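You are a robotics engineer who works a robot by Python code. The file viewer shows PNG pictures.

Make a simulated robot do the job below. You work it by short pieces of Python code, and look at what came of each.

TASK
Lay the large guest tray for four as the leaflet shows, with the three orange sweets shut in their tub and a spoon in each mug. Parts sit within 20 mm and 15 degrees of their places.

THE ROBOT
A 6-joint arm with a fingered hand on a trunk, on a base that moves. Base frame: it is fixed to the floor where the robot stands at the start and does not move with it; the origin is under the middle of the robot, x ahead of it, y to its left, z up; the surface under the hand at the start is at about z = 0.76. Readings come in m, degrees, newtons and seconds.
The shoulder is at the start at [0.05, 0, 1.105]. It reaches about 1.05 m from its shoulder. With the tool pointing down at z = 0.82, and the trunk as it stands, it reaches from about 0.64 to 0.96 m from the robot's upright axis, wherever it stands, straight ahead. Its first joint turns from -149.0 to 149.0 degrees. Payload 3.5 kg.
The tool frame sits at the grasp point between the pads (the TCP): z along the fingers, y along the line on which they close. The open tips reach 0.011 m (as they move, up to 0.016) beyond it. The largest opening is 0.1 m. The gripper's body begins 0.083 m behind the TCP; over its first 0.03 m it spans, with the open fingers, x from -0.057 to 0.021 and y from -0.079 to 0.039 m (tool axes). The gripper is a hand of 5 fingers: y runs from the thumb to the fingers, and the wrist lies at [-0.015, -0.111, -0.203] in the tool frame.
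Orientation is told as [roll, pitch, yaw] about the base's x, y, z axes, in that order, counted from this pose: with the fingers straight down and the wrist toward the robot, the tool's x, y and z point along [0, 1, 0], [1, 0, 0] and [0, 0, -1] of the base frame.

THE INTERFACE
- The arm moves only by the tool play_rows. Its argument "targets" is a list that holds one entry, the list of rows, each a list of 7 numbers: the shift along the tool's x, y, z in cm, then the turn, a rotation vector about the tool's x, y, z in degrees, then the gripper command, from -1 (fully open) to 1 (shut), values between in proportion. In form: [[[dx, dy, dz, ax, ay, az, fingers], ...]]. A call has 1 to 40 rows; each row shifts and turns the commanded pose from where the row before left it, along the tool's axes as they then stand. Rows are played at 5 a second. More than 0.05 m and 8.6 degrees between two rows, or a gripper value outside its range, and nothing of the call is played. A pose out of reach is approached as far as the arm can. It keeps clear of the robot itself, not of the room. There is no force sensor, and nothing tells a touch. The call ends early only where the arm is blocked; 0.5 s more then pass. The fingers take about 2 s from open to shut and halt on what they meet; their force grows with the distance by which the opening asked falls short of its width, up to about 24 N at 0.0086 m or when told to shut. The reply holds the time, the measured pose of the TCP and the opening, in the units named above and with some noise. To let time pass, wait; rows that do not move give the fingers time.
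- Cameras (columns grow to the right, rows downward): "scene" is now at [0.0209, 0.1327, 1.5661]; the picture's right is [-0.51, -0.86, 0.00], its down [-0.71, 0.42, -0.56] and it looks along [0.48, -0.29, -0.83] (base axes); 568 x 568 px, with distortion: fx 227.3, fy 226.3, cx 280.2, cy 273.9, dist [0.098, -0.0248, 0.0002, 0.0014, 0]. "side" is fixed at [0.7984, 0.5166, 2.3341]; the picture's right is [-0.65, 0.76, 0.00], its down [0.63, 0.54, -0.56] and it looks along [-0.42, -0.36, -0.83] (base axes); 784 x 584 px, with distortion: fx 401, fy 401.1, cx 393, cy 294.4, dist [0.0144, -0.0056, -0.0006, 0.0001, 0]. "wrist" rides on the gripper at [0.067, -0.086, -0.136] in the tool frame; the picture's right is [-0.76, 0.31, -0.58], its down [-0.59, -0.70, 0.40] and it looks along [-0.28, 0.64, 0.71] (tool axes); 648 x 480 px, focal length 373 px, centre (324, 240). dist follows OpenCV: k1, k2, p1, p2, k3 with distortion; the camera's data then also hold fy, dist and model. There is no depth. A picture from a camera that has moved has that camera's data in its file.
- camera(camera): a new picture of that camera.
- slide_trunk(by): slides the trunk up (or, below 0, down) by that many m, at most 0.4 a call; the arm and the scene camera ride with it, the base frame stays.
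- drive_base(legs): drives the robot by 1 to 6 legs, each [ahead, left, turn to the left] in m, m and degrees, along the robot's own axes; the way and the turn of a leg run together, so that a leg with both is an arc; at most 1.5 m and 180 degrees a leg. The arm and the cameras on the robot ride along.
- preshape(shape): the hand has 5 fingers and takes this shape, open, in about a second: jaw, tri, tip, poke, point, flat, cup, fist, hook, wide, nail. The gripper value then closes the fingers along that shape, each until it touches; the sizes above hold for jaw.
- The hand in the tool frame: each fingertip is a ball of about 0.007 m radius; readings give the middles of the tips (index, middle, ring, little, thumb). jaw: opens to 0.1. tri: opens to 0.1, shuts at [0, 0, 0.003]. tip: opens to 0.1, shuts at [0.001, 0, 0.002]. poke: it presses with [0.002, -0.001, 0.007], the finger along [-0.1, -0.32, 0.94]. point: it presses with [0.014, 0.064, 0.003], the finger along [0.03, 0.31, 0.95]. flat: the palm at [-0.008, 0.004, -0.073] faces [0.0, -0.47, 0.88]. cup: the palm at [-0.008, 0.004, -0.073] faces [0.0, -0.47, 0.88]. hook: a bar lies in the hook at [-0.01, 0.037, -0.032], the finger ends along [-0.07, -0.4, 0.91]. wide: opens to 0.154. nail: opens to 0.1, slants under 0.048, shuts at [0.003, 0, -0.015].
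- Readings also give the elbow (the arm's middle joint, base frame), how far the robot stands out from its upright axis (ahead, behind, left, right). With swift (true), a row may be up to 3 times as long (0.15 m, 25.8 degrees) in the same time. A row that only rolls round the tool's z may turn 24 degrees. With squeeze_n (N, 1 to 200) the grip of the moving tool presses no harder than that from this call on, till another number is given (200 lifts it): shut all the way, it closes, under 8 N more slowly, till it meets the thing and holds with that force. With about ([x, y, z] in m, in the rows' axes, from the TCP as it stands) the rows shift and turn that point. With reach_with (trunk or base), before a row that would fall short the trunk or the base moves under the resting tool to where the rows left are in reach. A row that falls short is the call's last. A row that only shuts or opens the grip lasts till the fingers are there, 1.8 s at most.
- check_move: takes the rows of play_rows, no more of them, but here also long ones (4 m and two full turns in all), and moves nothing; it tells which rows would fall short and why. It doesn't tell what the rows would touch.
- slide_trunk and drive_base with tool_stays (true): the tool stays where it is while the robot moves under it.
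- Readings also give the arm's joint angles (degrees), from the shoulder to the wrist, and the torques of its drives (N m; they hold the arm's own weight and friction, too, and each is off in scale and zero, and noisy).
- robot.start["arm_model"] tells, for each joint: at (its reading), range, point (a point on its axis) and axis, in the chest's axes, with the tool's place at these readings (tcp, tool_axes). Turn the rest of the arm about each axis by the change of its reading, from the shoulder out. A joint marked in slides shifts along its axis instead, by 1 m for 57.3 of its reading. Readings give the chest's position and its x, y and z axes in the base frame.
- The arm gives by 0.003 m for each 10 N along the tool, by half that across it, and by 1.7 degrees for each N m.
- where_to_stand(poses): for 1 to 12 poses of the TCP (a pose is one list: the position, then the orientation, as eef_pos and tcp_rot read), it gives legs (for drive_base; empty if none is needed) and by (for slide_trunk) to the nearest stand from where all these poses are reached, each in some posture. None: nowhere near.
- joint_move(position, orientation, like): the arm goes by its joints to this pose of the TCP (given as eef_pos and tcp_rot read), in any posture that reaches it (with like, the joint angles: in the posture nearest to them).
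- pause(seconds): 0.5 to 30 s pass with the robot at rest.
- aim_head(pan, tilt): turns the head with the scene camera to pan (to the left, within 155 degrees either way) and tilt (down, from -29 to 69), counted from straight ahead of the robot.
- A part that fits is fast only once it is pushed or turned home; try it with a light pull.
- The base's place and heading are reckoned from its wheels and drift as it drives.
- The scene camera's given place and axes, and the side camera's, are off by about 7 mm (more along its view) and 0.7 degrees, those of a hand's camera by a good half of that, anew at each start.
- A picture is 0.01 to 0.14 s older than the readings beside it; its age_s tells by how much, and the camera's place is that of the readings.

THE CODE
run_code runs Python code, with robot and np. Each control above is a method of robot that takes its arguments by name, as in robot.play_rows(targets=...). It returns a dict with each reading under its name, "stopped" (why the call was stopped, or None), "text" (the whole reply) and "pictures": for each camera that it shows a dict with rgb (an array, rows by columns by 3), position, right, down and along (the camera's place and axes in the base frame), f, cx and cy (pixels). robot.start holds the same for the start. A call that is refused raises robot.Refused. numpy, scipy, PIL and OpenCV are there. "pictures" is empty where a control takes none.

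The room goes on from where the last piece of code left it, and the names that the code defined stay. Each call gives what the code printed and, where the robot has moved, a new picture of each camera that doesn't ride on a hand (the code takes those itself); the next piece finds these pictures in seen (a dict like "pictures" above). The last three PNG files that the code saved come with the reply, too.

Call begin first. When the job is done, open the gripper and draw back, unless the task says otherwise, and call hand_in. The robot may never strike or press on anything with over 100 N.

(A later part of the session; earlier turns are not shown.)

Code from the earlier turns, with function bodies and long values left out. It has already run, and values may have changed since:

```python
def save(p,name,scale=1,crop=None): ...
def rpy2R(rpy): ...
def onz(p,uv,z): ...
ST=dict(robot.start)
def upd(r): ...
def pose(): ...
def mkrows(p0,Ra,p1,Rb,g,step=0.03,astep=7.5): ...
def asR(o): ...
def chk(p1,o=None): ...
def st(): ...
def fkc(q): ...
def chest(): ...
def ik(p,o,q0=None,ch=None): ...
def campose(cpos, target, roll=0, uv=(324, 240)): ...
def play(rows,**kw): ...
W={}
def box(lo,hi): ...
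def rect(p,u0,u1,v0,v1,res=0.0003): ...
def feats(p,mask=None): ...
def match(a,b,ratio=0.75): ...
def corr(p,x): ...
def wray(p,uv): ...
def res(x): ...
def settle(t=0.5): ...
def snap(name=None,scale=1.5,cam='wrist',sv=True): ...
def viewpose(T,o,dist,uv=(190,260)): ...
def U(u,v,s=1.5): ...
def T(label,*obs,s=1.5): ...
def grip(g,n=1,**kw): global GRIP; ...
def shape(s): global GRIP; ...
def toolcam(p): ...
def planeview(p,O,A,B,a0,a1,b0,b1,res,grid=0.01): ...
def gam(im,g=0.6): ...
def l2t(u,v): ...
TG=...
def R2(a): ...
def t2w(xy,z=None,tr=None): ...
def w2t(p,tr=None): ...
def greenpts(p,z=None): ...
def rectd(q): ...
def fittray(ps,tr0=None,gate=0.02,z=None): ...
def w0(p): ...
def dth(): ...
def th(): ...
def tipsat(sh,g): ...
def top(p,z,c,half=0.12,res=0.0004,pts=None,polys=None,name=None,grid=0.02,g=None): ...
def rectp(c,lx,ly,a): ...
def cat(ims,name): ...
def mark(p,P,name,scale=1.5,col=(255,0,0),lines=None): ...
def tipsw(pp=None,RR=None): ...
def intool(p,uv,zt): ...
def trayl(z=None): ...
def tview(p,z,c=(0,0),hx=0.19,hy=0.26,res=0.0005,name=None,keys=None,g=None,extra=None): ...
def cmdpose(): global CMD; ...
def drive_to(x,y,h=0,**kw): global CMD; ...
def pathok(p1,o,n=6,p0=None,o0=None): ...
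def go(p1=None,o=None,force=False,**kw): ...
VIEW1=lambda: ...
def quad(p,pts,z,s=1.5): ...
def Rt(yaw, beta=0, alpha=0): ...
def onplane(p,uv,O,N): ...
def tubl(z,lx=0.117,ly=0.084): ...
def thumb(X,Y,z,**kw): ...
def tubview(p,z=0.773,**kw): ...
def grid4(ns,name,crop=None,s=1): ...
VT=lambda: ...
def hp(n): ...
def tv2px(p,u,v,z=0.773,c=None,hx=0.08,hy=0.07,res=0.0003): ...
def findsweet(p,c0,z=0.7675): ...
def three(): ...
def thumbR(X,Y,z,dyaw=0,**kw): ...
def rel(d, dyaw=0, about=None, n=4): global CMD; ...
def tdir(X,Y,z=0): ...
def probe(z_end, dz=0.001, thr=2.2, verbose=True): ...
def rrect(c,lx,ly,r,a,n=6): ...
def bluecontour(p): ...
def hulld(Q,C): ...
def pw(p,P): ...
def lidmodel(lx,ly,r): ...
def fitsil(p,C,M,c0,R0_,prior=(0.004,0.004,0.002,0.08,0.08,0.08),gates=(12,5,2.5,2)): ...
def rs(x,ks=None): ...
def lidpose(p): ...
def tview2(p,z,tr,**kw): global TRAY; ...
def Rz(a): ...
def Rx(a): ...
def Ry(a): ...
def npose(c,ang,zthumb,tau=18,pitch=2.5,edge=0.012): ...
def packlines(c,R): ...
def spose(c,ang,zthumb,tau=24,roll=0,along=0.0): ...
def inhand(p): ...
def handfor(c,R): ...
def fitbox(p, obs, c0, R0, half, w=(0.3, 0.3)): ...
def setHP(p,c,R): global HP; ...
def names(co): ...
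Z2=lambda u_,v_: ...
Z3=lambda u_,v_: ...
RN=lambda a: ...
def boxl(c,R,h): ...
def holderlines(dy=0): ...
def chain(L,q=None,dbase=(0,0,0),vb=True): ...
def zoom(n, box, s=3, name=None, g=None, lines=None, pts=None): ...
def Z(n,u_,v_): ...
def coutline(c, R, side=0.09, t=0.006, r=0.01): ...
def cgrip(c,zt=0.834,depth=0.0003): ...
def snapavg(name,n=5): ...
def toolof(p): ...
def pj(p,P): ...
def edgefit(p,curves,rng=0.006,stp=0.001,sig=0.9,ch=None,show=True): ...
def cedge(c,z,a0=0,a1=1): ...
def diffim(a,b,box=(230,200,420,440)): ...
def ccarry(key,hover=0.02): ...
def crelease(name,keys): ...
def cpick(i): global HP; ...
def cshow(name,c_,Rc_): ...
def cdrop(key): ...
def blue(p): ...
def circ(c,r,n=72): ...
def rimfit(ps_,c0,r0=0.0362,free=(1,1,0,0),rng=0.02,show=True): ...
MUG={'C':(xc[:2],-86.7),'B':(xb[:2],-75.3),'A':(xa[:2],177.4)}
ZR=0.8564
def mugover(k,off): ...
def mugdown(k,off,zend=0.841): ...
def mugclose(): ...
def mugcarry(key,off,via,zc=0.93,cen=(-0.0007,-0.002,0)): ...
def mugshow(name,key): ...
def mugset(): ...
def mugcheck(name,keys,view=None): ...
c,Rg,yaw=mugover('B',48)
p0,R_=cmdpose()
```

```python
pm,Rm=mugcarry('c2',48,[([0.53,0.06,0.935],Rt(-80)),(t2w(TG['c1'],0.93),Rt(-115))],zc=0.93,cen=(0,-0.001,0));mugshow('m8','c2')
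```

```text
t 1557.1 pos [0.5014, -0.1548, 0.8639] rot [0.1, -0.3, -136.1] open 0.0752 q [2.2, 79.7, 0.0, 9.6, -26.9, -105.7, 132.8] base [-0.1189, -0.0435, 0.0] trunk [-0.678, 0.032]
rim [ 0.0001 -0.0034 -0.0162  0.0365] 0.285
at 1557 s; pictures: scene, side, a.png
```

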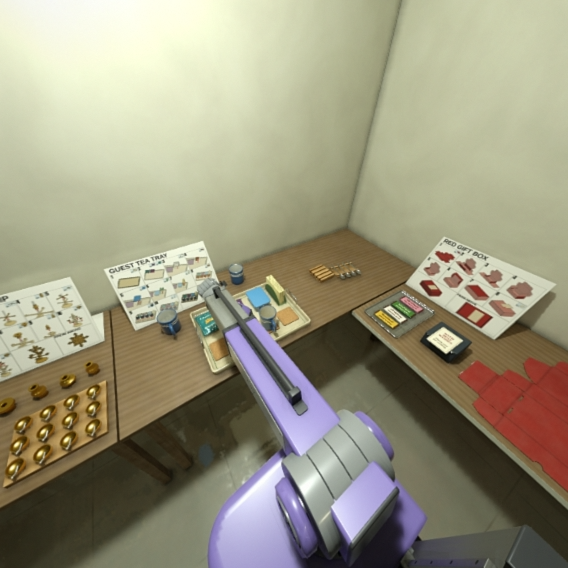

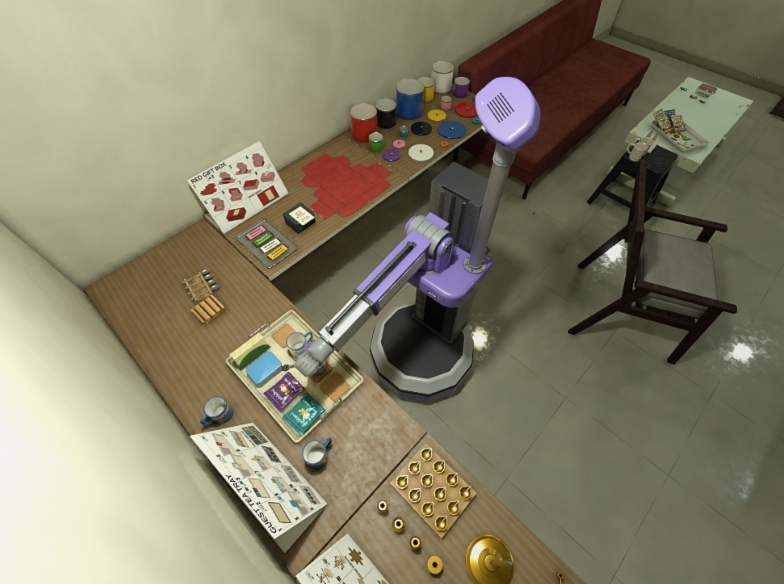

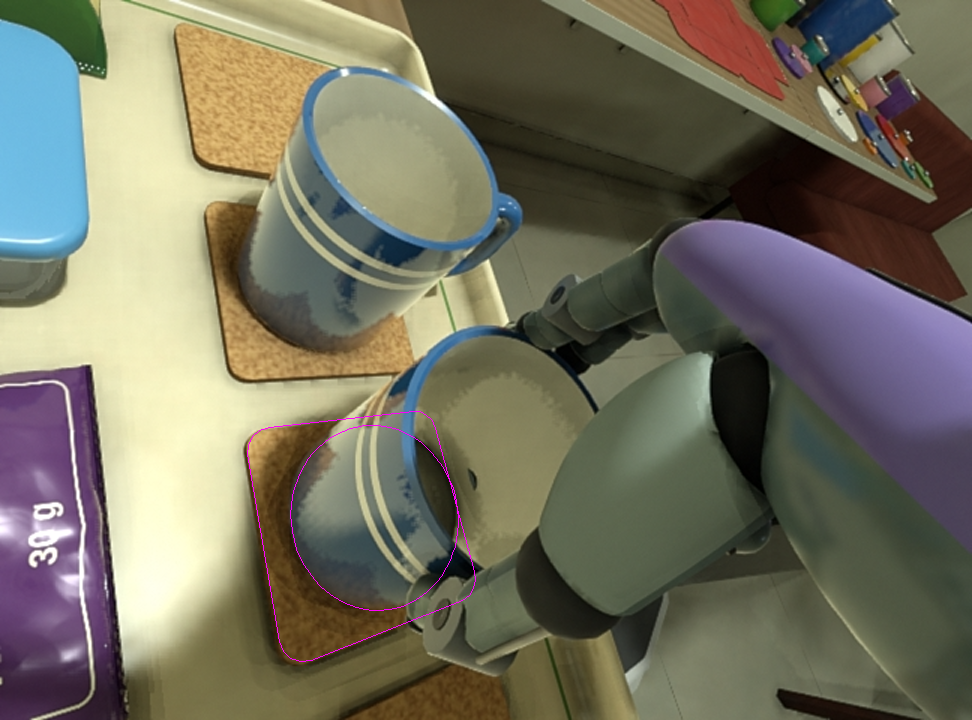

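```python
mugset()
c,Rg,yaw=mugover('A',128.6);print(yaw)
way=[([0.56,-0.12,0.98],Rt(-80)),([0.56,-0.22,0.98],rpy2R([0,22,-35]))]
assert chain([pose()]+way+[(c+[0,0,0.96],Rg),(c+[0,0,0.84],Rg)],vb=False)<0.1
for p,R_ in way: go(p,R_,quiet=True)
mugcheck('m10',['c2','c3'])
go(c+[0,0,0.96],Rg,quiet=True)
mugdown('A',128.6,0.839);xs=mugclose()
```

```text
[-0.23, 17.21, 0.33, -8.43, -1.04, -0.48, -0.05]
0.8535 0.8536 16.99 | 0.8525 0.8545 16.3 | 0.8515 0.8542 14.7 | 
t 1565.3 pos [0.5009, -0.1555, 0.8531] rot [0.1, -0.4, -136.1] open 0.0962 q [2.2, 78.7, 0.0, 9.7, -26.7, -104.9, 133.2] base [-0.1189, -0.0435, 0.0] trunk [-0.678, 0.032]
-54.0
tray [ 0.5722 -0.2149] -4.03 n back/front/left/right 465 769 0 5 rms 0.76
rim [ 0.5034 -0.1525  0.8679  0.0365] 0.5
c2 off mm [1.2 3.1]
rim [ 0.4924 -0.2672  0.8679  0.0365] 0.201
c3 off mm [-1.4 -0.5]
rim [0.7437 0.0994 0.8564 0.0365] 0.375
t 1582.1 pos [0.7432 0.0991 0.8519] err [0.7 0.8 0.9] 0.2 rot [0.1, -0.1, -54.1] open 0.0996 q [-16.9, 80.6, 0.0, 16.7, -37.1, -70.9, 80.6]
[-0.23, 20.17, 0.16, -5.69, -0.92, 0.04, -0.08]
0.8493 0.8517 19.82 | 0.8473 0.8477 20.01 | 0.8453 0.8464 19.73 | 0.8433 0.8448 19.41 | 0.8413 0.8423 19.2 | 0.8393 0.8418 19.38 | 
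t 1594.2 pos [0.7432, 0.0999, 0.8418] rot [0.2, -0.1, -54.1] open 0.0749 q [-16.9, 79.8, 0.0, 16.9, -37.3, -70.3, 81.1] base [-0.1189, -0.0435, 0.0] trunk [-0.678, 0.032]
[[ 0.0095  0.0466  0.0026]
 [-0.0096  0.0423  0.0041]
 [ 0.0003 -0.0453  0.0032]] [-1.07, 18.47, -0.06, -7.72, -0.56, -0.01, -0.08]
t 1597.3 pos [0.7422, 0.0979, 0.8505] rot [0.2, -0.2, -54.1] open 0.0741 q [-16.9, 80.5, 0.0, 16.7, -37.1, -70.8, 80.7] base [-0.1189, -0.0435, 0.0] trunk [-0.678, 0.032]
[-0.75, 21.17, 0.01, -6.96, -1.27, 0.09, 0.0]
rim [ 0.0005 -0.0027 -0.0156  0.0365] 0.279
rim [ 0.0002 -0.0028 -0.0149  0.0365] 0.272
at 1597 s; pictures: scene, side, v.png, a.png
```

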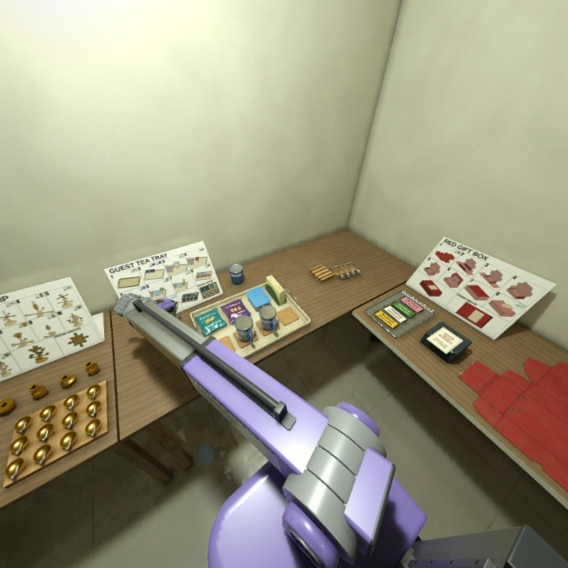

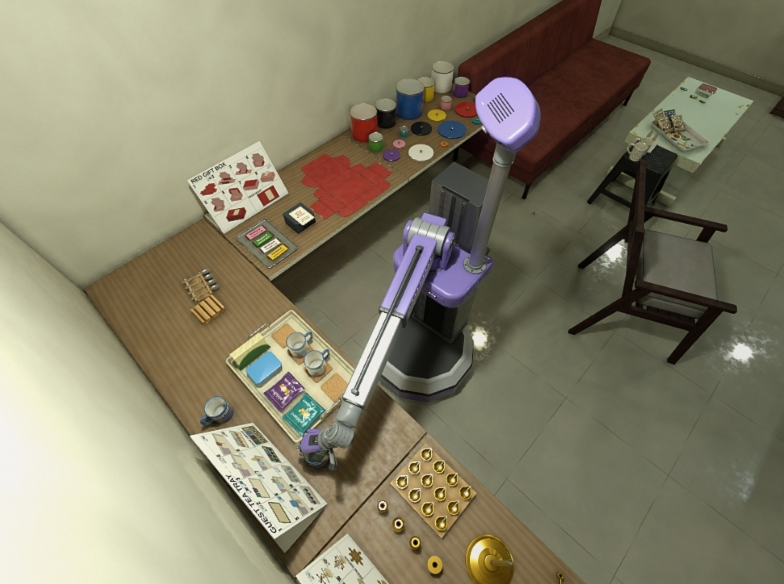

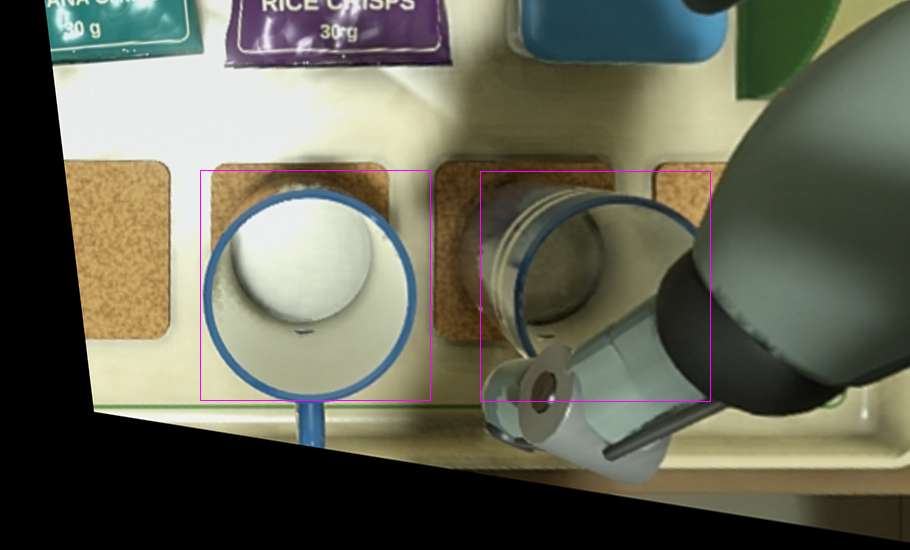

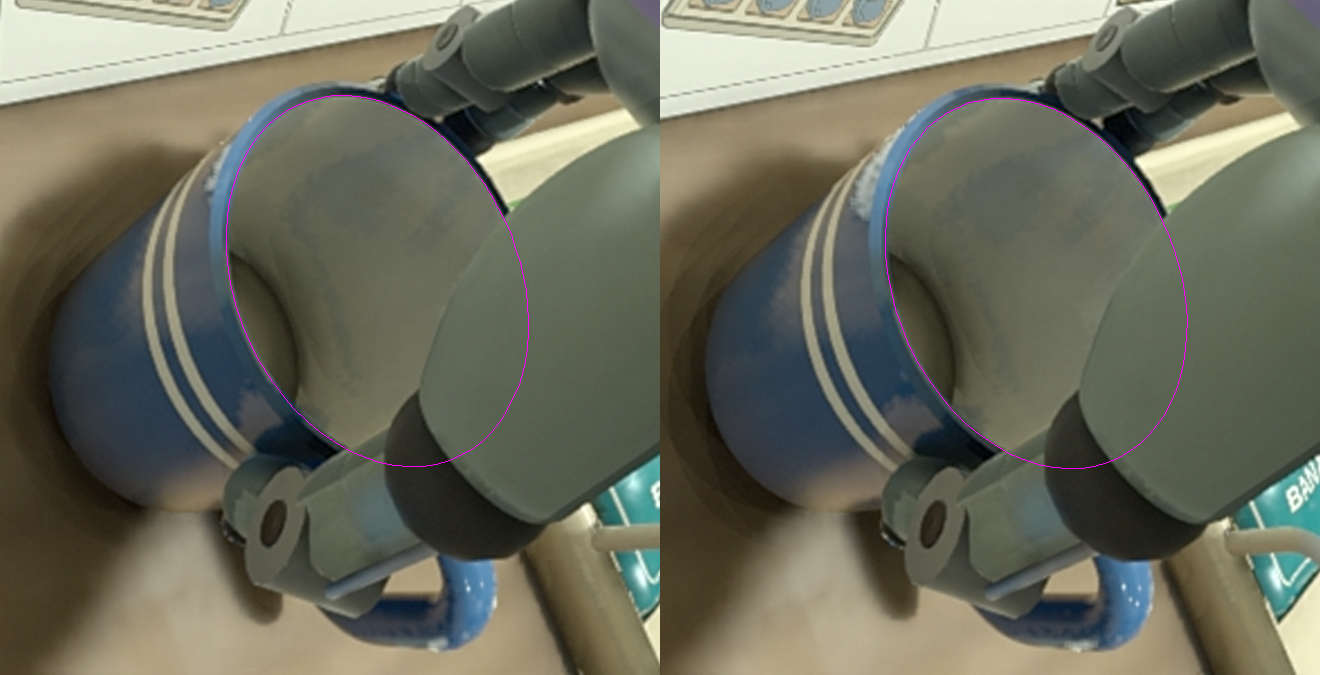

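```python
def mugset():
    p0,R_=cmdpose();rel([0,0,0.8575-p0[2]],n=3);print(ST['joint torques'])
    z=probe(0.8465,0.001,thr=1.3)
    grip(-0.6,n=2,squeeze_n=3);grip(-0.92,n=2,squeeze_n=200);st()
    p,R_=cmdpose();go(p+[0,0,0.035],R_,step=0.008,quiet=True);go(p+[0,0,0.10],R_,quiet=True);grip(-1)
pm,Rm=mugcarry('c1',128.6,[([0.58,0.06,0.935],Rt(-55))],zc=0.93,cen=(0,-0.0015,0));mugshow('m8','c1')
```

```text
t 1608.4 pos [0.5107, -0.0452, 0.8629] rot [0.0, 0.2, -55.5] open 0.0743 q [-9.1, 77.1, 0.0, 2.3, -36.8, -64.5, 77.3] base [-0.1189, -0.0435, 0.0] trunk [-0.678, 0.032]
rim [ 0.0005 -0.0026 -0.0153  0.0365] 0.285
at 1608 s; pictures: scene, side, a.png
```

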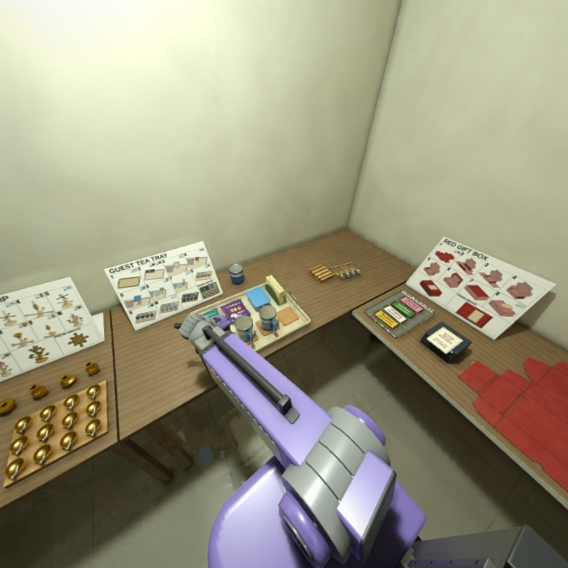

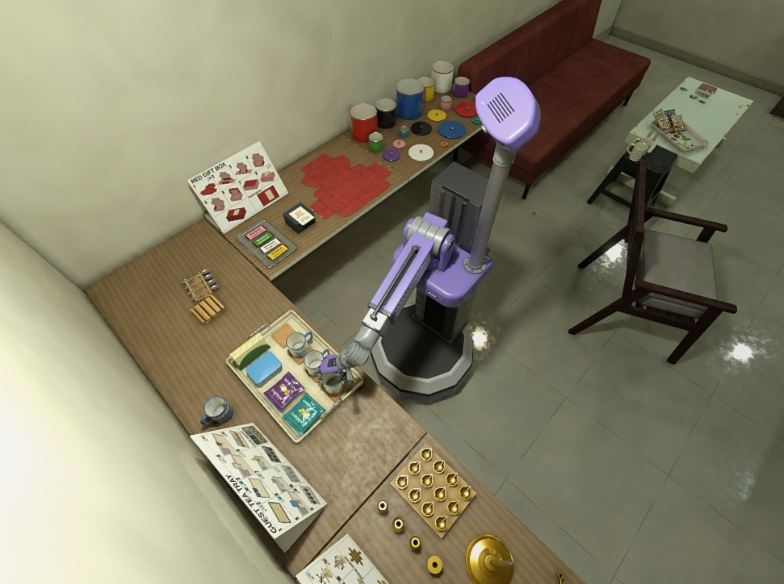

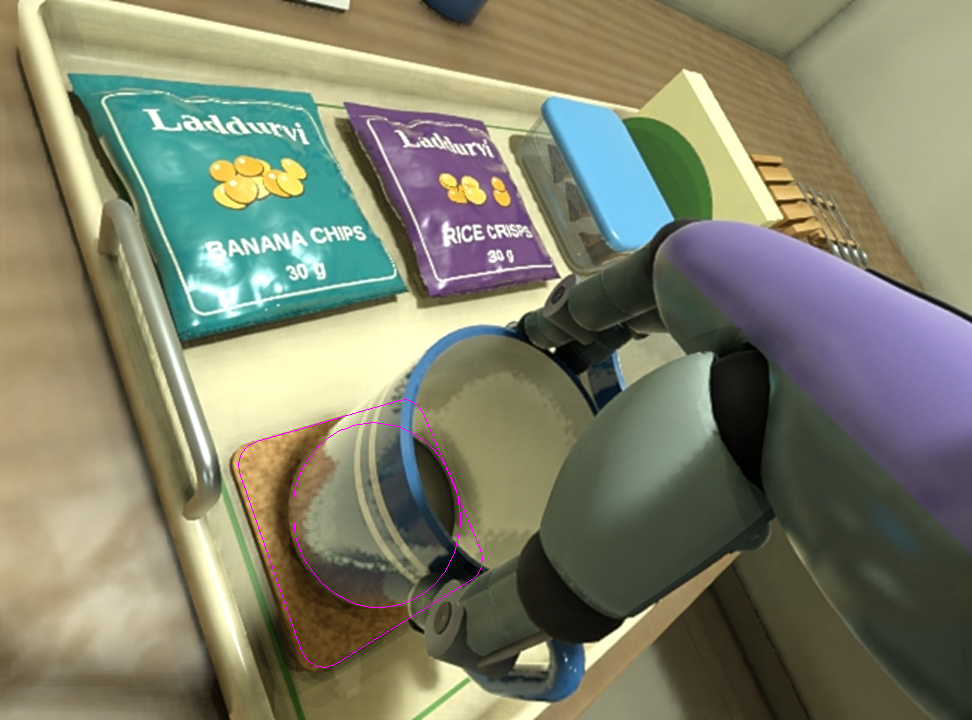

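```python
mugset()
mugcheck('m11',['c1','c2'],([0.48,-0.16,0.99],[0,22,-35]))
go([0.56,-0.2,1.02],[0,15,-35],quiet=True)
drive_to(0.01,-0.17,0)
views={'m12':([0.77,-0.36,0.98],[0,15,-35]),'m13':([0.64,-0.40,1.0],[0,20,-45])}
for k,(p,o) in views.items(): print(k,ik(p,o))
for k,(p,o) in views.items(): go(p,o);snap(k)
xd=rimfit([W['m12']],[0.865,-0.283,ZR],0.0365,rng=0.025)
fittray(W['m13'])
```

```text
[-0.22, 15.11, 0.03, -9.86, -1.21, 0.15, 0.01]
0.8565 0.857 14.97 | 0.8555 0.8551 14.93 | 0.8545 0.8557 14.66 | 0.8535 0.8542 14.68 | 0.8525 0.8532 13.15 | 
t 1618.2 pos [0.5107, -0.0437, 0.8534] rot [0.1, 0.2, -55.5] open 0.0965 q [-9.2, 76.0, 0.0, 2.4, -37.1, -63.7, 78.1] base [-0.1189, -0.0435, 0.0] trunk [-0.678, 0.032]
t 1624.9 pos [ 0.4817 -0.1606  0.9924] err [ 1.7 -0.6  2.4] 0.2 rot [0.1, 21.9, -34.8] open 0.0999 q [12.6, 94.2, 0.0, 2.7, -5.6, -80.2, 22.7]
tray [ 0.5725 -0.2188] -4.1 n back/front/left/right 103 686 230 13 rms 0.85
rim [ 0.51   -0.0442  0.8679  0.0365] 0.473
c1 off mm [ 0.5 -0.3]
rim [ 0.5028 -0.1544  0.8679  0.0365] 0.445
c2 off mm [0.8 1.1]
t 1628.9 pos [0.6918, -0.3284, 1.0202] rot [-0.1, 15.0, -34.8] open 0.0999 q [13.7, 96.1, 0.0, 6.3, -8.0, -75.6, 21.8] base [0.0197, -0.1713, -0.4] trunk [-0.678, 0.032]
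m12 (array([ 14.6639,  91.9482,   0.    ,  10.9407,  -7.9375, -71.3414,  21.5506]), np.float64(1.5536390476453217e-11))
m13 (array([ 21.7942,  94.6221,   0.    ,   5.7319,  -6.7727, -78.9735,  23.6293]), np.float64(3.3792800438357618e-12))
t 1630.8 pos [ 0.7712 -0.3614  0.9781] err [ 1.2 -1.4 -1.9] 0.2 rot [-0.1, 15.0, -34.8] open 0.0999 q [14.8, 91.9, 0.0, 11.0, -7.7, -71.3, 21.3]
t 1632.7 pos [ 0.639  -0.4007  0.9995] err [-1.  -0.7 -0.5] 0.4 rot [0.3, 20.1, -45.1] open 0.0999 q [22.1, 94.5, 0.0, 5.7, -6.4, -78.9, 23.5]
rim [ 0.8704 -0.3044  0.8564  0.0365] 0.486
tray [ 0.5759 -0.2198] -4.25 n back/front/left/right 333 0 0 80 rms 0.72
at 1633 s; pictures: scene, side, v.png, m12.png, m13.png
```

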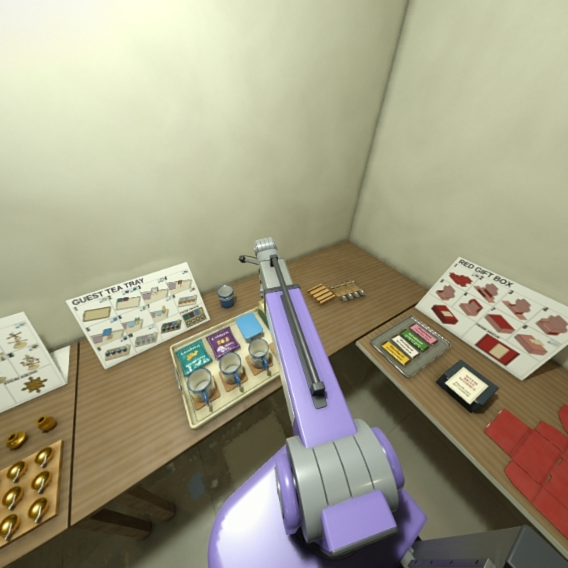

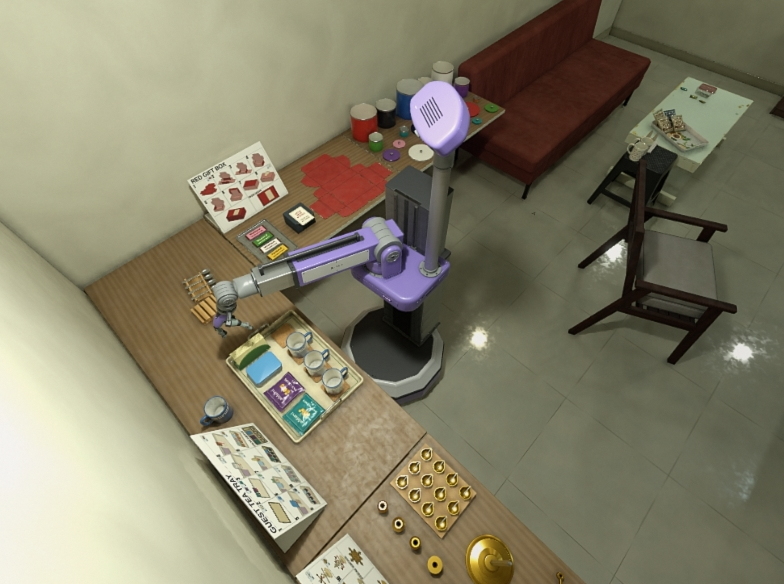

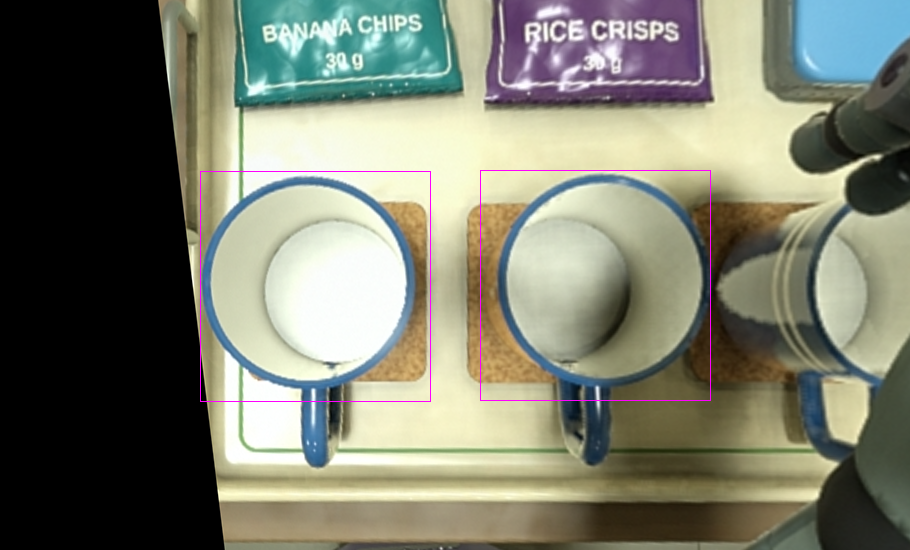

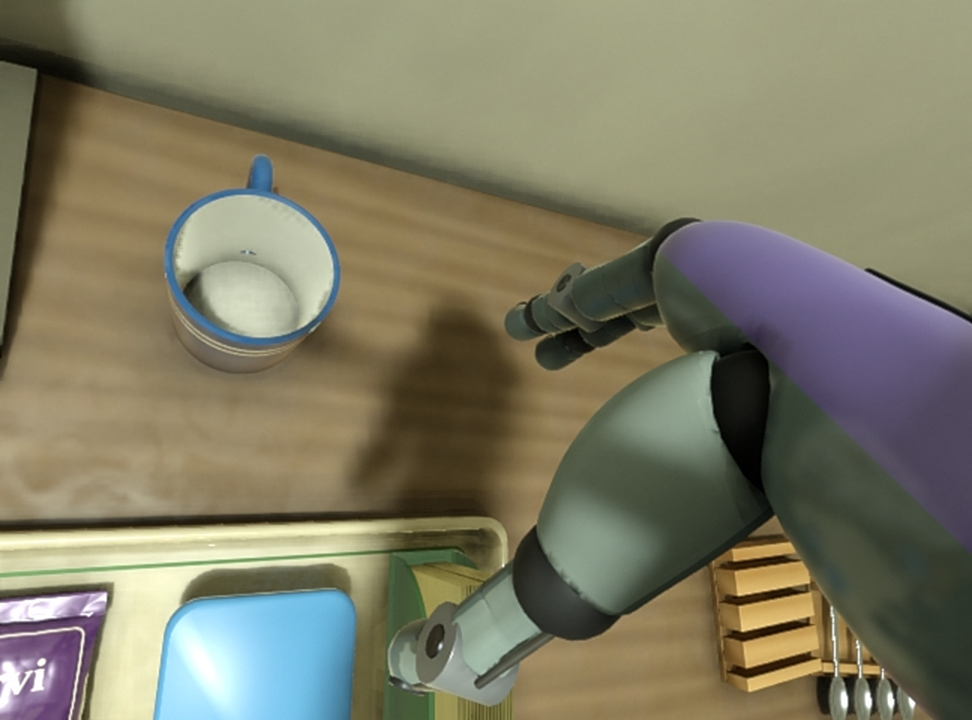

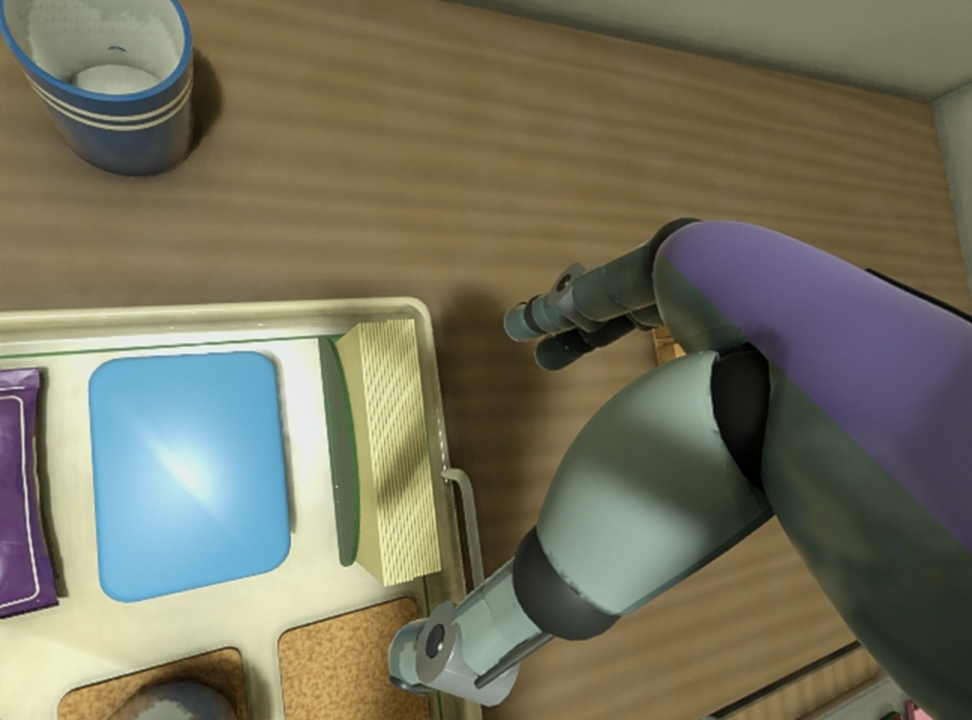

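```python
TRAY=np.array([0.5755,-0.2198,np.radians(-4.2)])
ht=onz(W['m12'],U(261,160),0.838);hd=np.degrees(np.arctan2(*(ht-xd[:3])[[1,0]]));print(ht,hd,np.linalg.norm((ht-xd[:3])[:2]))
MUG['D']=(xd[:2].copy(),hd)
c,Rg,yaw=mugover('D',48);print(yaw)
viaD=[([0.80,-0.48,0.95],Rt(-10)),([0.76,-0.53,0.95],Rt(-75)),([0.66,-0.54,0.95],Rt(-136)),([0.50,-0.51,0.945],Rt(-136))]
e=chain([pose(),([0.80,-0.33,0.97],Rt(0)),(c+[0,0,0.95],Rg),(c+[0,0,0.84],Rg),(c+[0,0,0.945],Rg)]+viaD+[(t2w(TG['c4'],0.945),Rt(-136)),(t2w(TG['c4'],0.85),Rt(-136))]);assert e<0.1
go([0.80,-0.33,0.97],Rt(0),quiet=True);go(c+[0,0,0.95],Rg,quiet=True)
mugdown('D',48,0.839);xs=mugclose()
```

```text
[ 0.9373 -0.3075  0.838 ] -2.6629978255530866 0.06701427742927128
45.33700217444692
[ 0.639 -0.401  1.   ] [ 22.  95.   0.   6.  -6. -79.  24.] err 0.0 min|q6| 999 wrist [ 0.603 -0.388  1.228] cam [ 0.66  -0.325  1.159]
[ 0.8  -0.33  0.97] [ 16.  89.   0.   9.  12. -54. -19.] err 0.0 min|q6| 54 wrist [ 0.689 -0.345  1.173] cam [ 0.709 -0.261  1.107]
[ 0.87  -0.304  0.95 ] [ 17.  88.   0.  17.  34. -72. -68.] err 0.0 min|q6| 55 wrist [ 0.803 -0.394  1.153] cam [ 0.757 -0.321  1.087]
[ 0.87  -0.304  0.84 ] [ 17.  80.   0.  17.  36. -65. -73.] err 0.0 min|q6| 65 wrist [ 0.803 -0.394  1.043] cam [ 0.757 -0.321  0.977]
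[ 0.87  -0.304  0.945] [ 17.  87.   0.  17.  34. -72. -69.] err 0.0 min|q6| 66 wrist [ 0.803 -0.394  1.148] cam [ 0.757 -0.321  1.082]
[ 0.8  -0.48  0.95] [ 26.  88.   0.  12.  12. -52. -20.] err 0.0 min|q6| 52 wrist [ 0.688 -0.475  1.153] cam [ 0.722 -0.396  1.087]
[ 0.76 -0.53  0.95] [ 21.  88.   0.  12. -32. -67.  61.] err 0.0 min|q6| 51 wrist [ 0.717 -0.427  1.153] cam [ 0.803 -0.424  1.087]
[ 0.66 -0.54  0.95] [  23.   88.    0.   14.  -34. -102.  110.] err 0.0 min|q6| 71 wrist [ 0.729 -0.452  1.153] cam [ 0.774 -0.526  1.087]
[ 0.5   -0.51   0.945] [ 27.  87.   0.   5. -35. -99. 108.] err 0.0 min|q6| 99 wrist [ 0.569 -0.422  1.148] cam [ 0.614 -0.496  1.082]
[ 0.49  -0.38   0.945] [  14.   86.    0.    2.  -32. -105.  119.] err 0.0 min|q6| 100 wrist [ 0.559 -0.292  1.148] cam [ 0.604 -0.367  1.082]
[ 0.49 -0.38  0.85] [ 14.  76.   0.   2. -31. -96. 124.] err 0.0 min|q6| 96 wrist [ 0.559 -0.292  1.053] cam [ 0.604 -0.367  0.987]
rim [ 0.8678 -0.3065  0.8564  0.0365] 0.338
t 1641.1 pos [ 0.8685 -0.3046  0.8514] err [-0.6  0.9  0.4] 0.2 rot [-0.1, -0.1, 45.4] open 0.0999 q [17.0, 80.5, 0.0, 17.0, 35.9, -65.9, -73.2]
[-0.41, 20.07, -0.13, -6.61, 1.01, 0.15, 0.03]
0.8491 0.8487 19.98 | 0.8471 0.8475 19.69 | 0.8451 0.8465 19.92 | 0.8431 0.8431 20.05 | 0.8411 0.8405 19.77 | 0.8391 0.8387 20.02 | 
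t 1652.7 pos [0.8701, -0.3048, 0.8387] rot [-0.1, -0.1, 45.4] open 0.0758 q [17.0, 79.6, 0.0, 17.2, 36.1, -65.2, -73.8] base [0.0196, -0.1712, -0.4] trunk [-0.678, 0.032]
[[ 0.0092  0.0491  0.0026]
 [-0.0085  0.0426  0.0037]
 [-0.0003 -0.0429  0.0034]] [-0.27, 19.93, 0.16, -6.35, 0.88, 0.22, -0.02]
t 1655.9 pos [0.869, -0.3047, 0.8478] rot [0.0, -0.1, 45.4] open 0.0759 q [17.1, 80.3, 0.0, 17.0, 35.9, -65.7, -73.3] base [0.0196, -0.1712, -0.4] trunk [-0.678, 0.032]
[-0.58, 21.98, -0.07, -6.74, 1.37, 0.15, -0.04]
rim [-0.0023 -0.0012 -0.0183  0.0365] 0.267
rim [-0.0027 -0.0012 -0.018   0.0365] 0.259
at 1656 s; pictures: scene, side, a.png
```

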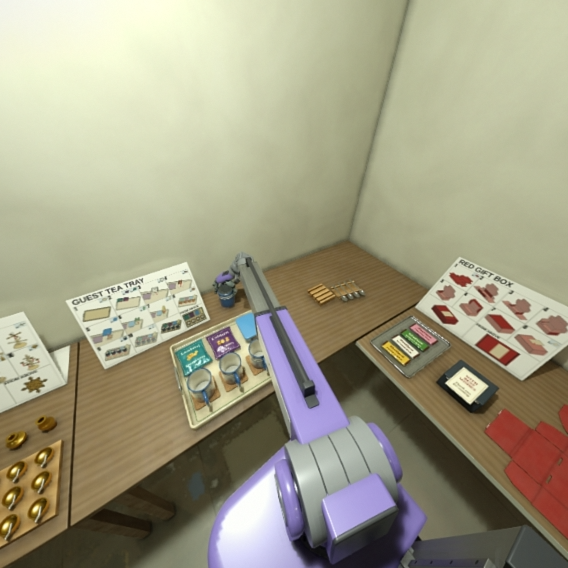

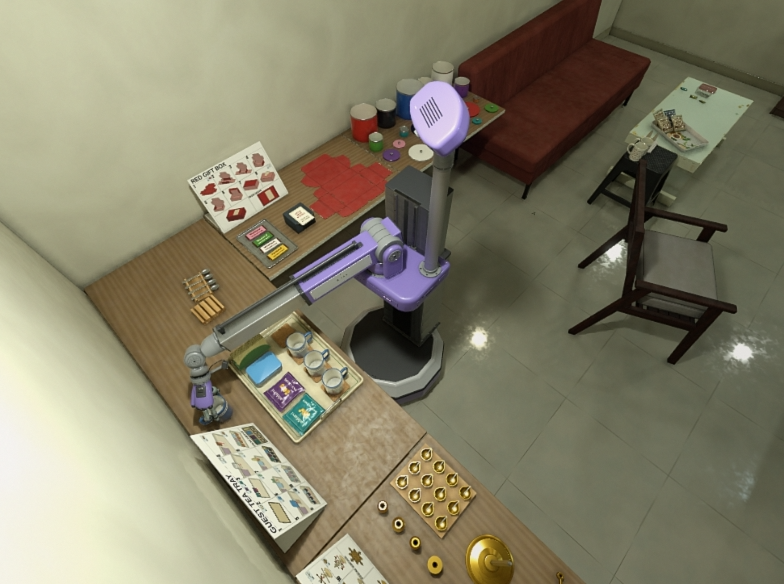

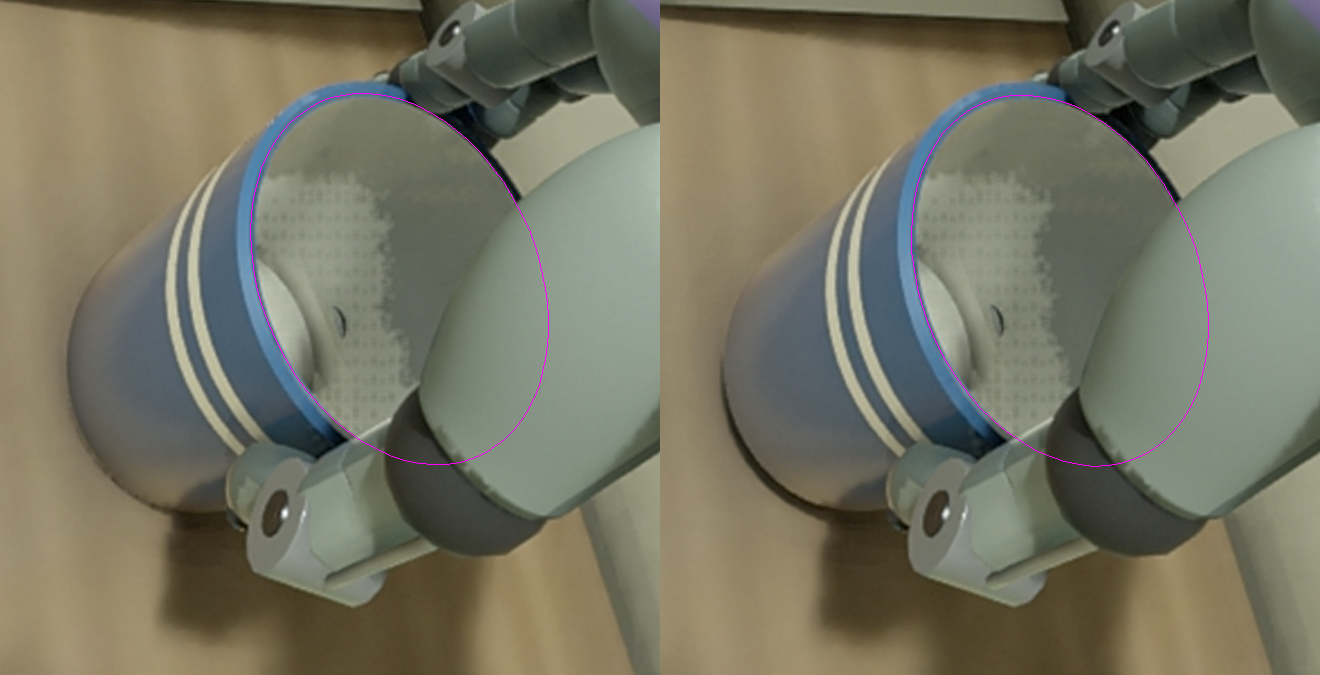

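```python
pm,Rm=mugcarry('c4',48,viaD,zc=0.945,cen=(-0.002,0.0005,0));mugshow('m8','c4')
```

```text
t 1678.7 pos [0.4906, -0.3805, 0.861] rot [0.0, 0.0, -136.2] open 0.077 q [13.9, 77.0, 0.0, 2.4, -30.9, -97.7, 123.8] base [0.0196, -0.1712, -0.4] trunk [-0.678, 0.032]
rim [-0.0043  0.0007 -0.016   0.0365] 0.26
at 1679 s; pictures: scene, side, a.png
```

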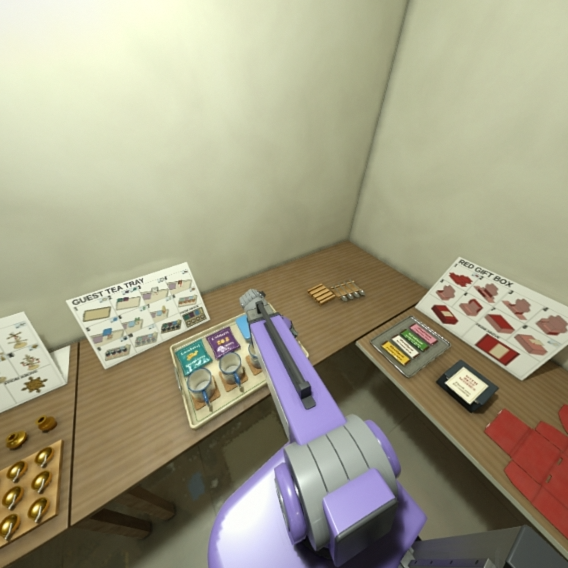

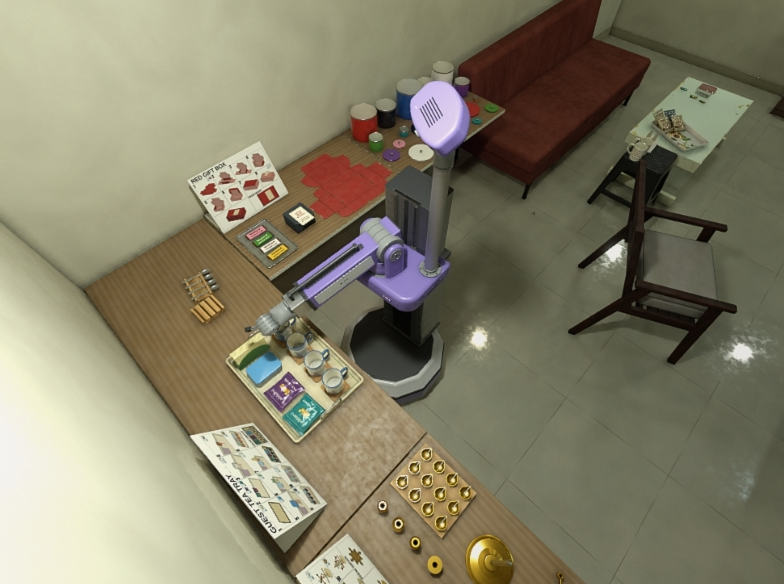

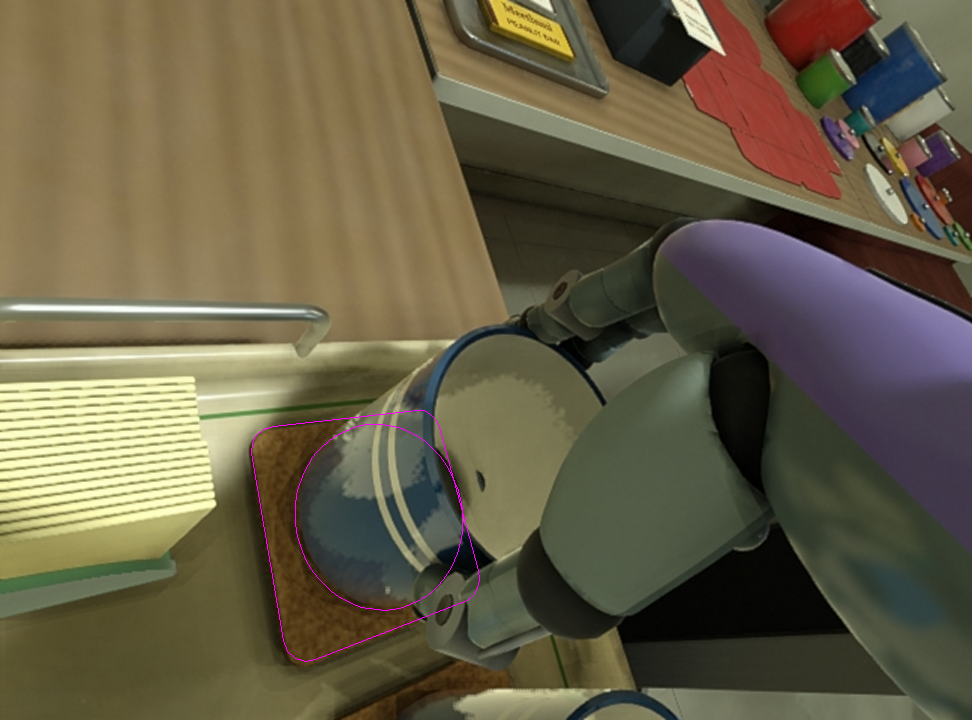

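```python
rel([0.001,0,0],n=1)
mugset()
go([0.56,-0.50,0.98],Rt(-110,0),quiet=True)
mugcheck('m14',['c3','c4'],([0.52,-0.48,0.99],[0,28,-50]));save(W['m14'],'a.png',1.5)
```

```text
[-0.52, 13.56, -0.3, -9.82, -1.23, -0.42, -0.01]
0.8565 0.8568 13.65 | 0.8555 0.8568 13.88 | 0.8545 0.8546 14.24 | 0.8535 0.8532 13.71 | 0.8525 0.8519 12.34 | 
t 1689.2 pos [0.4917, -0.3816, 0.8516] rot [0.0, 0.0, -136.2] open 0.0958 q [14.0, 76.0, 0.0, 2.6, -30.9, -96.9, 124.2] base [0.0196, -0.1712, -0.4] trunk [-0.678, 0.032]
tray [ 0.5754 -0.2194] -4.26 n back/front/left/right 184 505 0 706 rms 0.82
rim [ 0.497  -0.2713  0.8679  0.0365] 0.118
c3 off mm [-0.2 -2.8]
rim [ 0.4908 -0.3842  0.8679  0.0365] 0.498
c4 off mm [ 1.4 -3.8]
at 1699 s; pictures: scene, side, v.png, a.png
```

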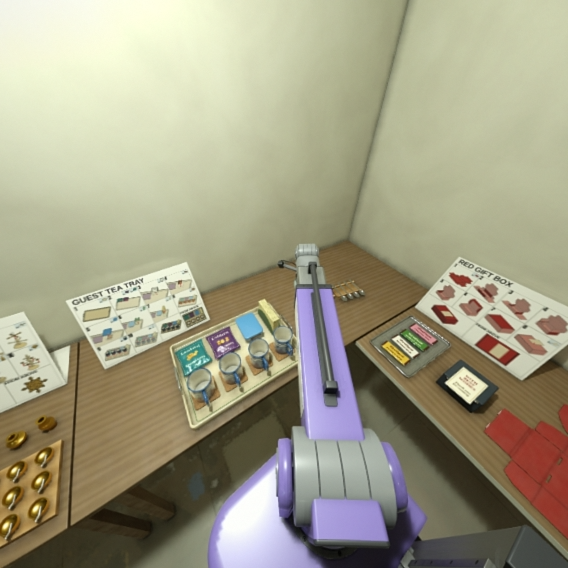

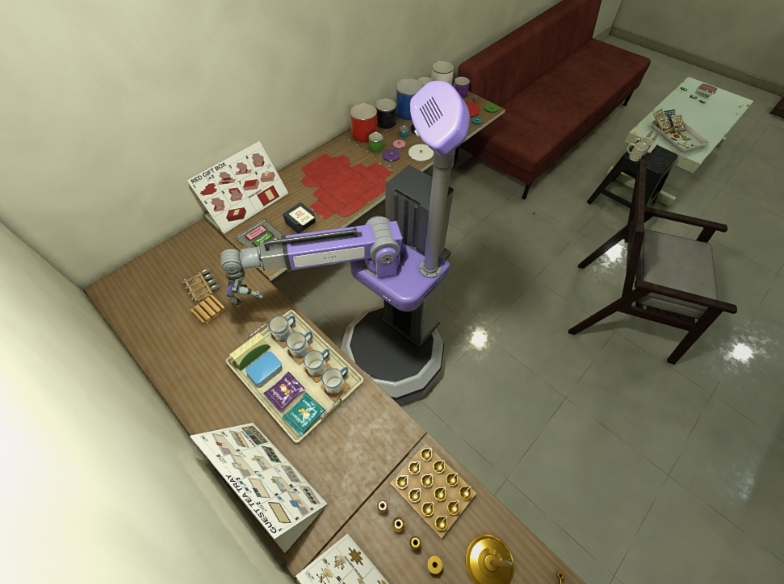

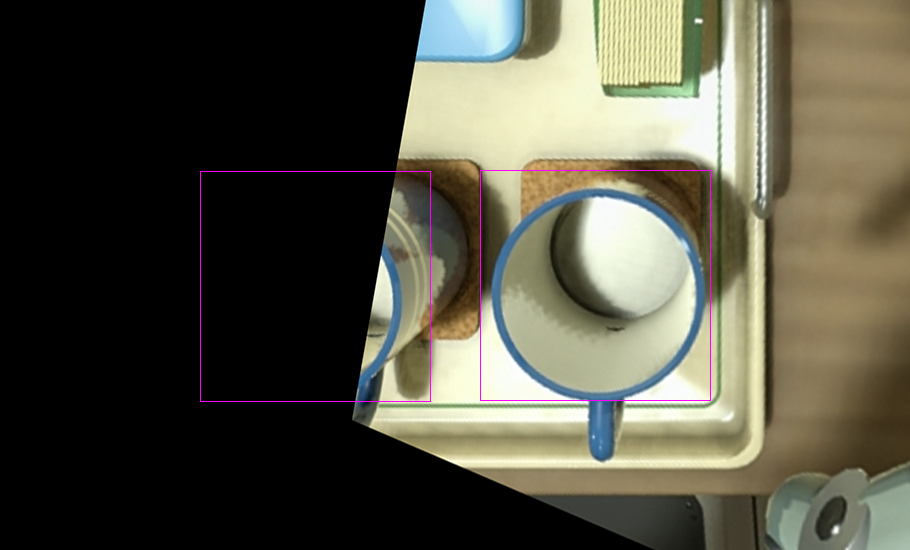

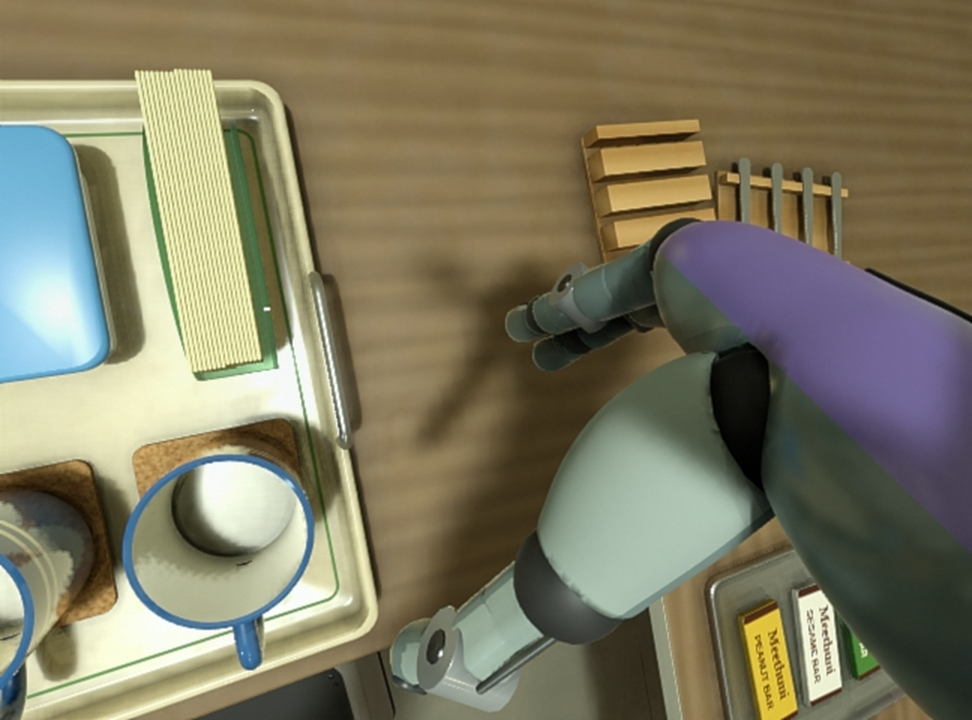

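```python
go([0.58,-0.55,0.99],[0,10,-60],quiet=True)
drive_to(0.03,-0.262,-20)
r=upd(robot.slide_trunk(by=-0.13,tool_stays=True));settle();CMD=None;st()
SPC=np.array([0.565,-0.885,0.773])
for o,d in [([0,10,-75],0.24),([0,0,-50],0.24),([0,10,-110],0.24),([0,25,-100],0.24)]:
    p,R_=viewpose(SPC,o,d,uv=(200,230));print(o,p,ik(p,R_))
```

```text
t 1702.6 pos [0.4136, -0.8119, 0.9899] rot [0.0, 10.1, -79.9] open 0.0984 q [35.0, 92.7, 0.0, 4.9, -11.9, -68.6, 27.1] base [0.0134, -0.2629, -19.9] trunk [-0.678, 0.032]
t 1705.8 pos [0.4154, -0.8121, 0.9903] rot [0.0, 10.1, -79.9] open 0.0984 q [34.9, 105.6, 0.0, 6.1, -11.2, -81.2, 24.5] base [0.0135, -0.2628, -19.9] trunk [-0.548, 0.162]
[0, 10, -75] [ 0.4958 -0.8809  0.8458] (array([ 33.2196,  91.0796,   0.    ,  10.7074, -10.755 , -66.1262,  24.1559]), np.float64(3.007870887103161e-14))
[0, 0, -50] [ 0.4926 -0.9011  0.8409] (array([ 37.6033,  89.2443,   0.    ,   9.5782,   5.5601, -52.5648,  -9.3347]), np.float64(3.696948763167814e-10))
[0, 10, -110] [ 0.5106 -0.8419  0.8458] (array([ 26.7479,  91.0674,   0.    ,  10.9114, -24.4679, -79.2356,  65.5622]), np.float64(2.0764063977806044e-14))
[0, 25, -100] [ 0.5006 -0.8713  0.849 ] (array([ 33.5013,  92.2059,   0.    ,  13.513 ,  -8.7991, -83.9452,  46.9938]), np.float64(9.488735879125513e-14))
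at 1706 s; pictures: scene, side
```

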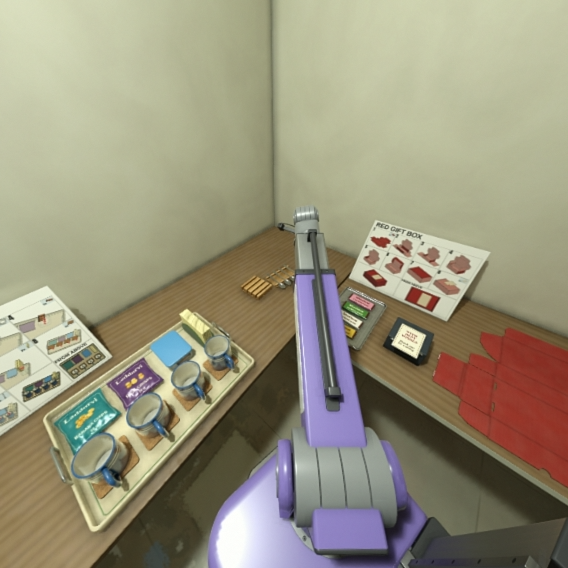

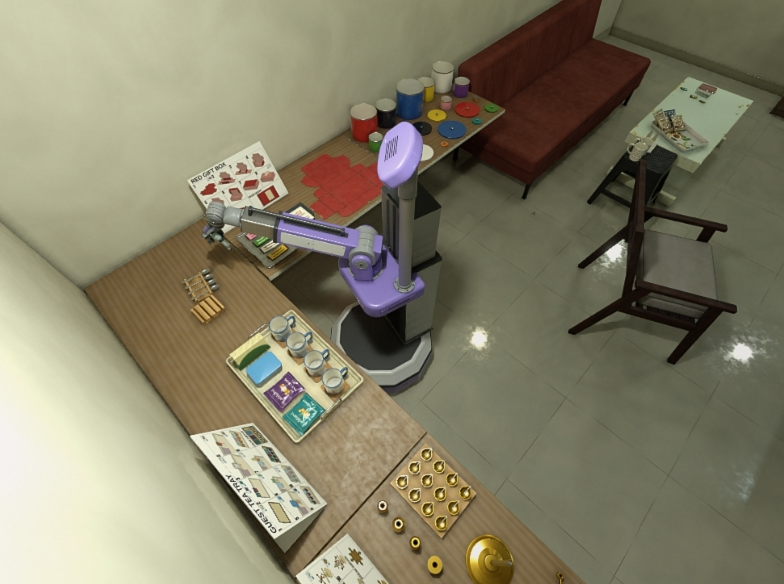

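```python
go([0.49,-0.85,0.92],[0,5,-75],quiet=True)
for k,(o,d) in zip(['s1','s2','s3'],[([0,0,-50],0.23),([0,22,-80],0.23),([0,8,-112],0.23)]):
    p,R_=viewpose(SPC,o,d,uv=(200,230));go(p,R_);snap(k,sv=False)
zoom('s1',(60,100,560,560),2.4,'a.png',g=0.85);zoom('s2',(60,100,560,560),2.4,'b.png',g=0.85);zoom('s3',(60,100,560,560),2.4,'c.png',g=0.85);
```

```text
t 1709.8 pos [ 0.4943 -0.9025  0.8328] err [-1.5  2.7  0.4] 0.1 rot [0.1, 0.1, -50.0] open 0.0984 q [37.6, 88.7, 0.0, 9.8, 5.9, -52.1, -9.5]
t 1711.7 pos [ 0.498  -0.8929  0.8384] err [-1.2 -1.  -0.5] 0.2 rot [-0.2, 22.1, -80.1] open 0.0984 q [34.8, 91.3, 0.0, 13.8, -6.7, -77.9, 25.9]
t 1714.5 pos [ 0.5117 -0.8416  0.8363] err [ 0.2 -0.3  0.4] 0.2 rot [-0.1, 8.1, -112.1] open 0.0984 q [26.0, 90.1, 0.0, 10.9, -26.8, -78.8, 68.9]
at 1715 s; pictures: scene, side, a.png, b.png, c.png
```

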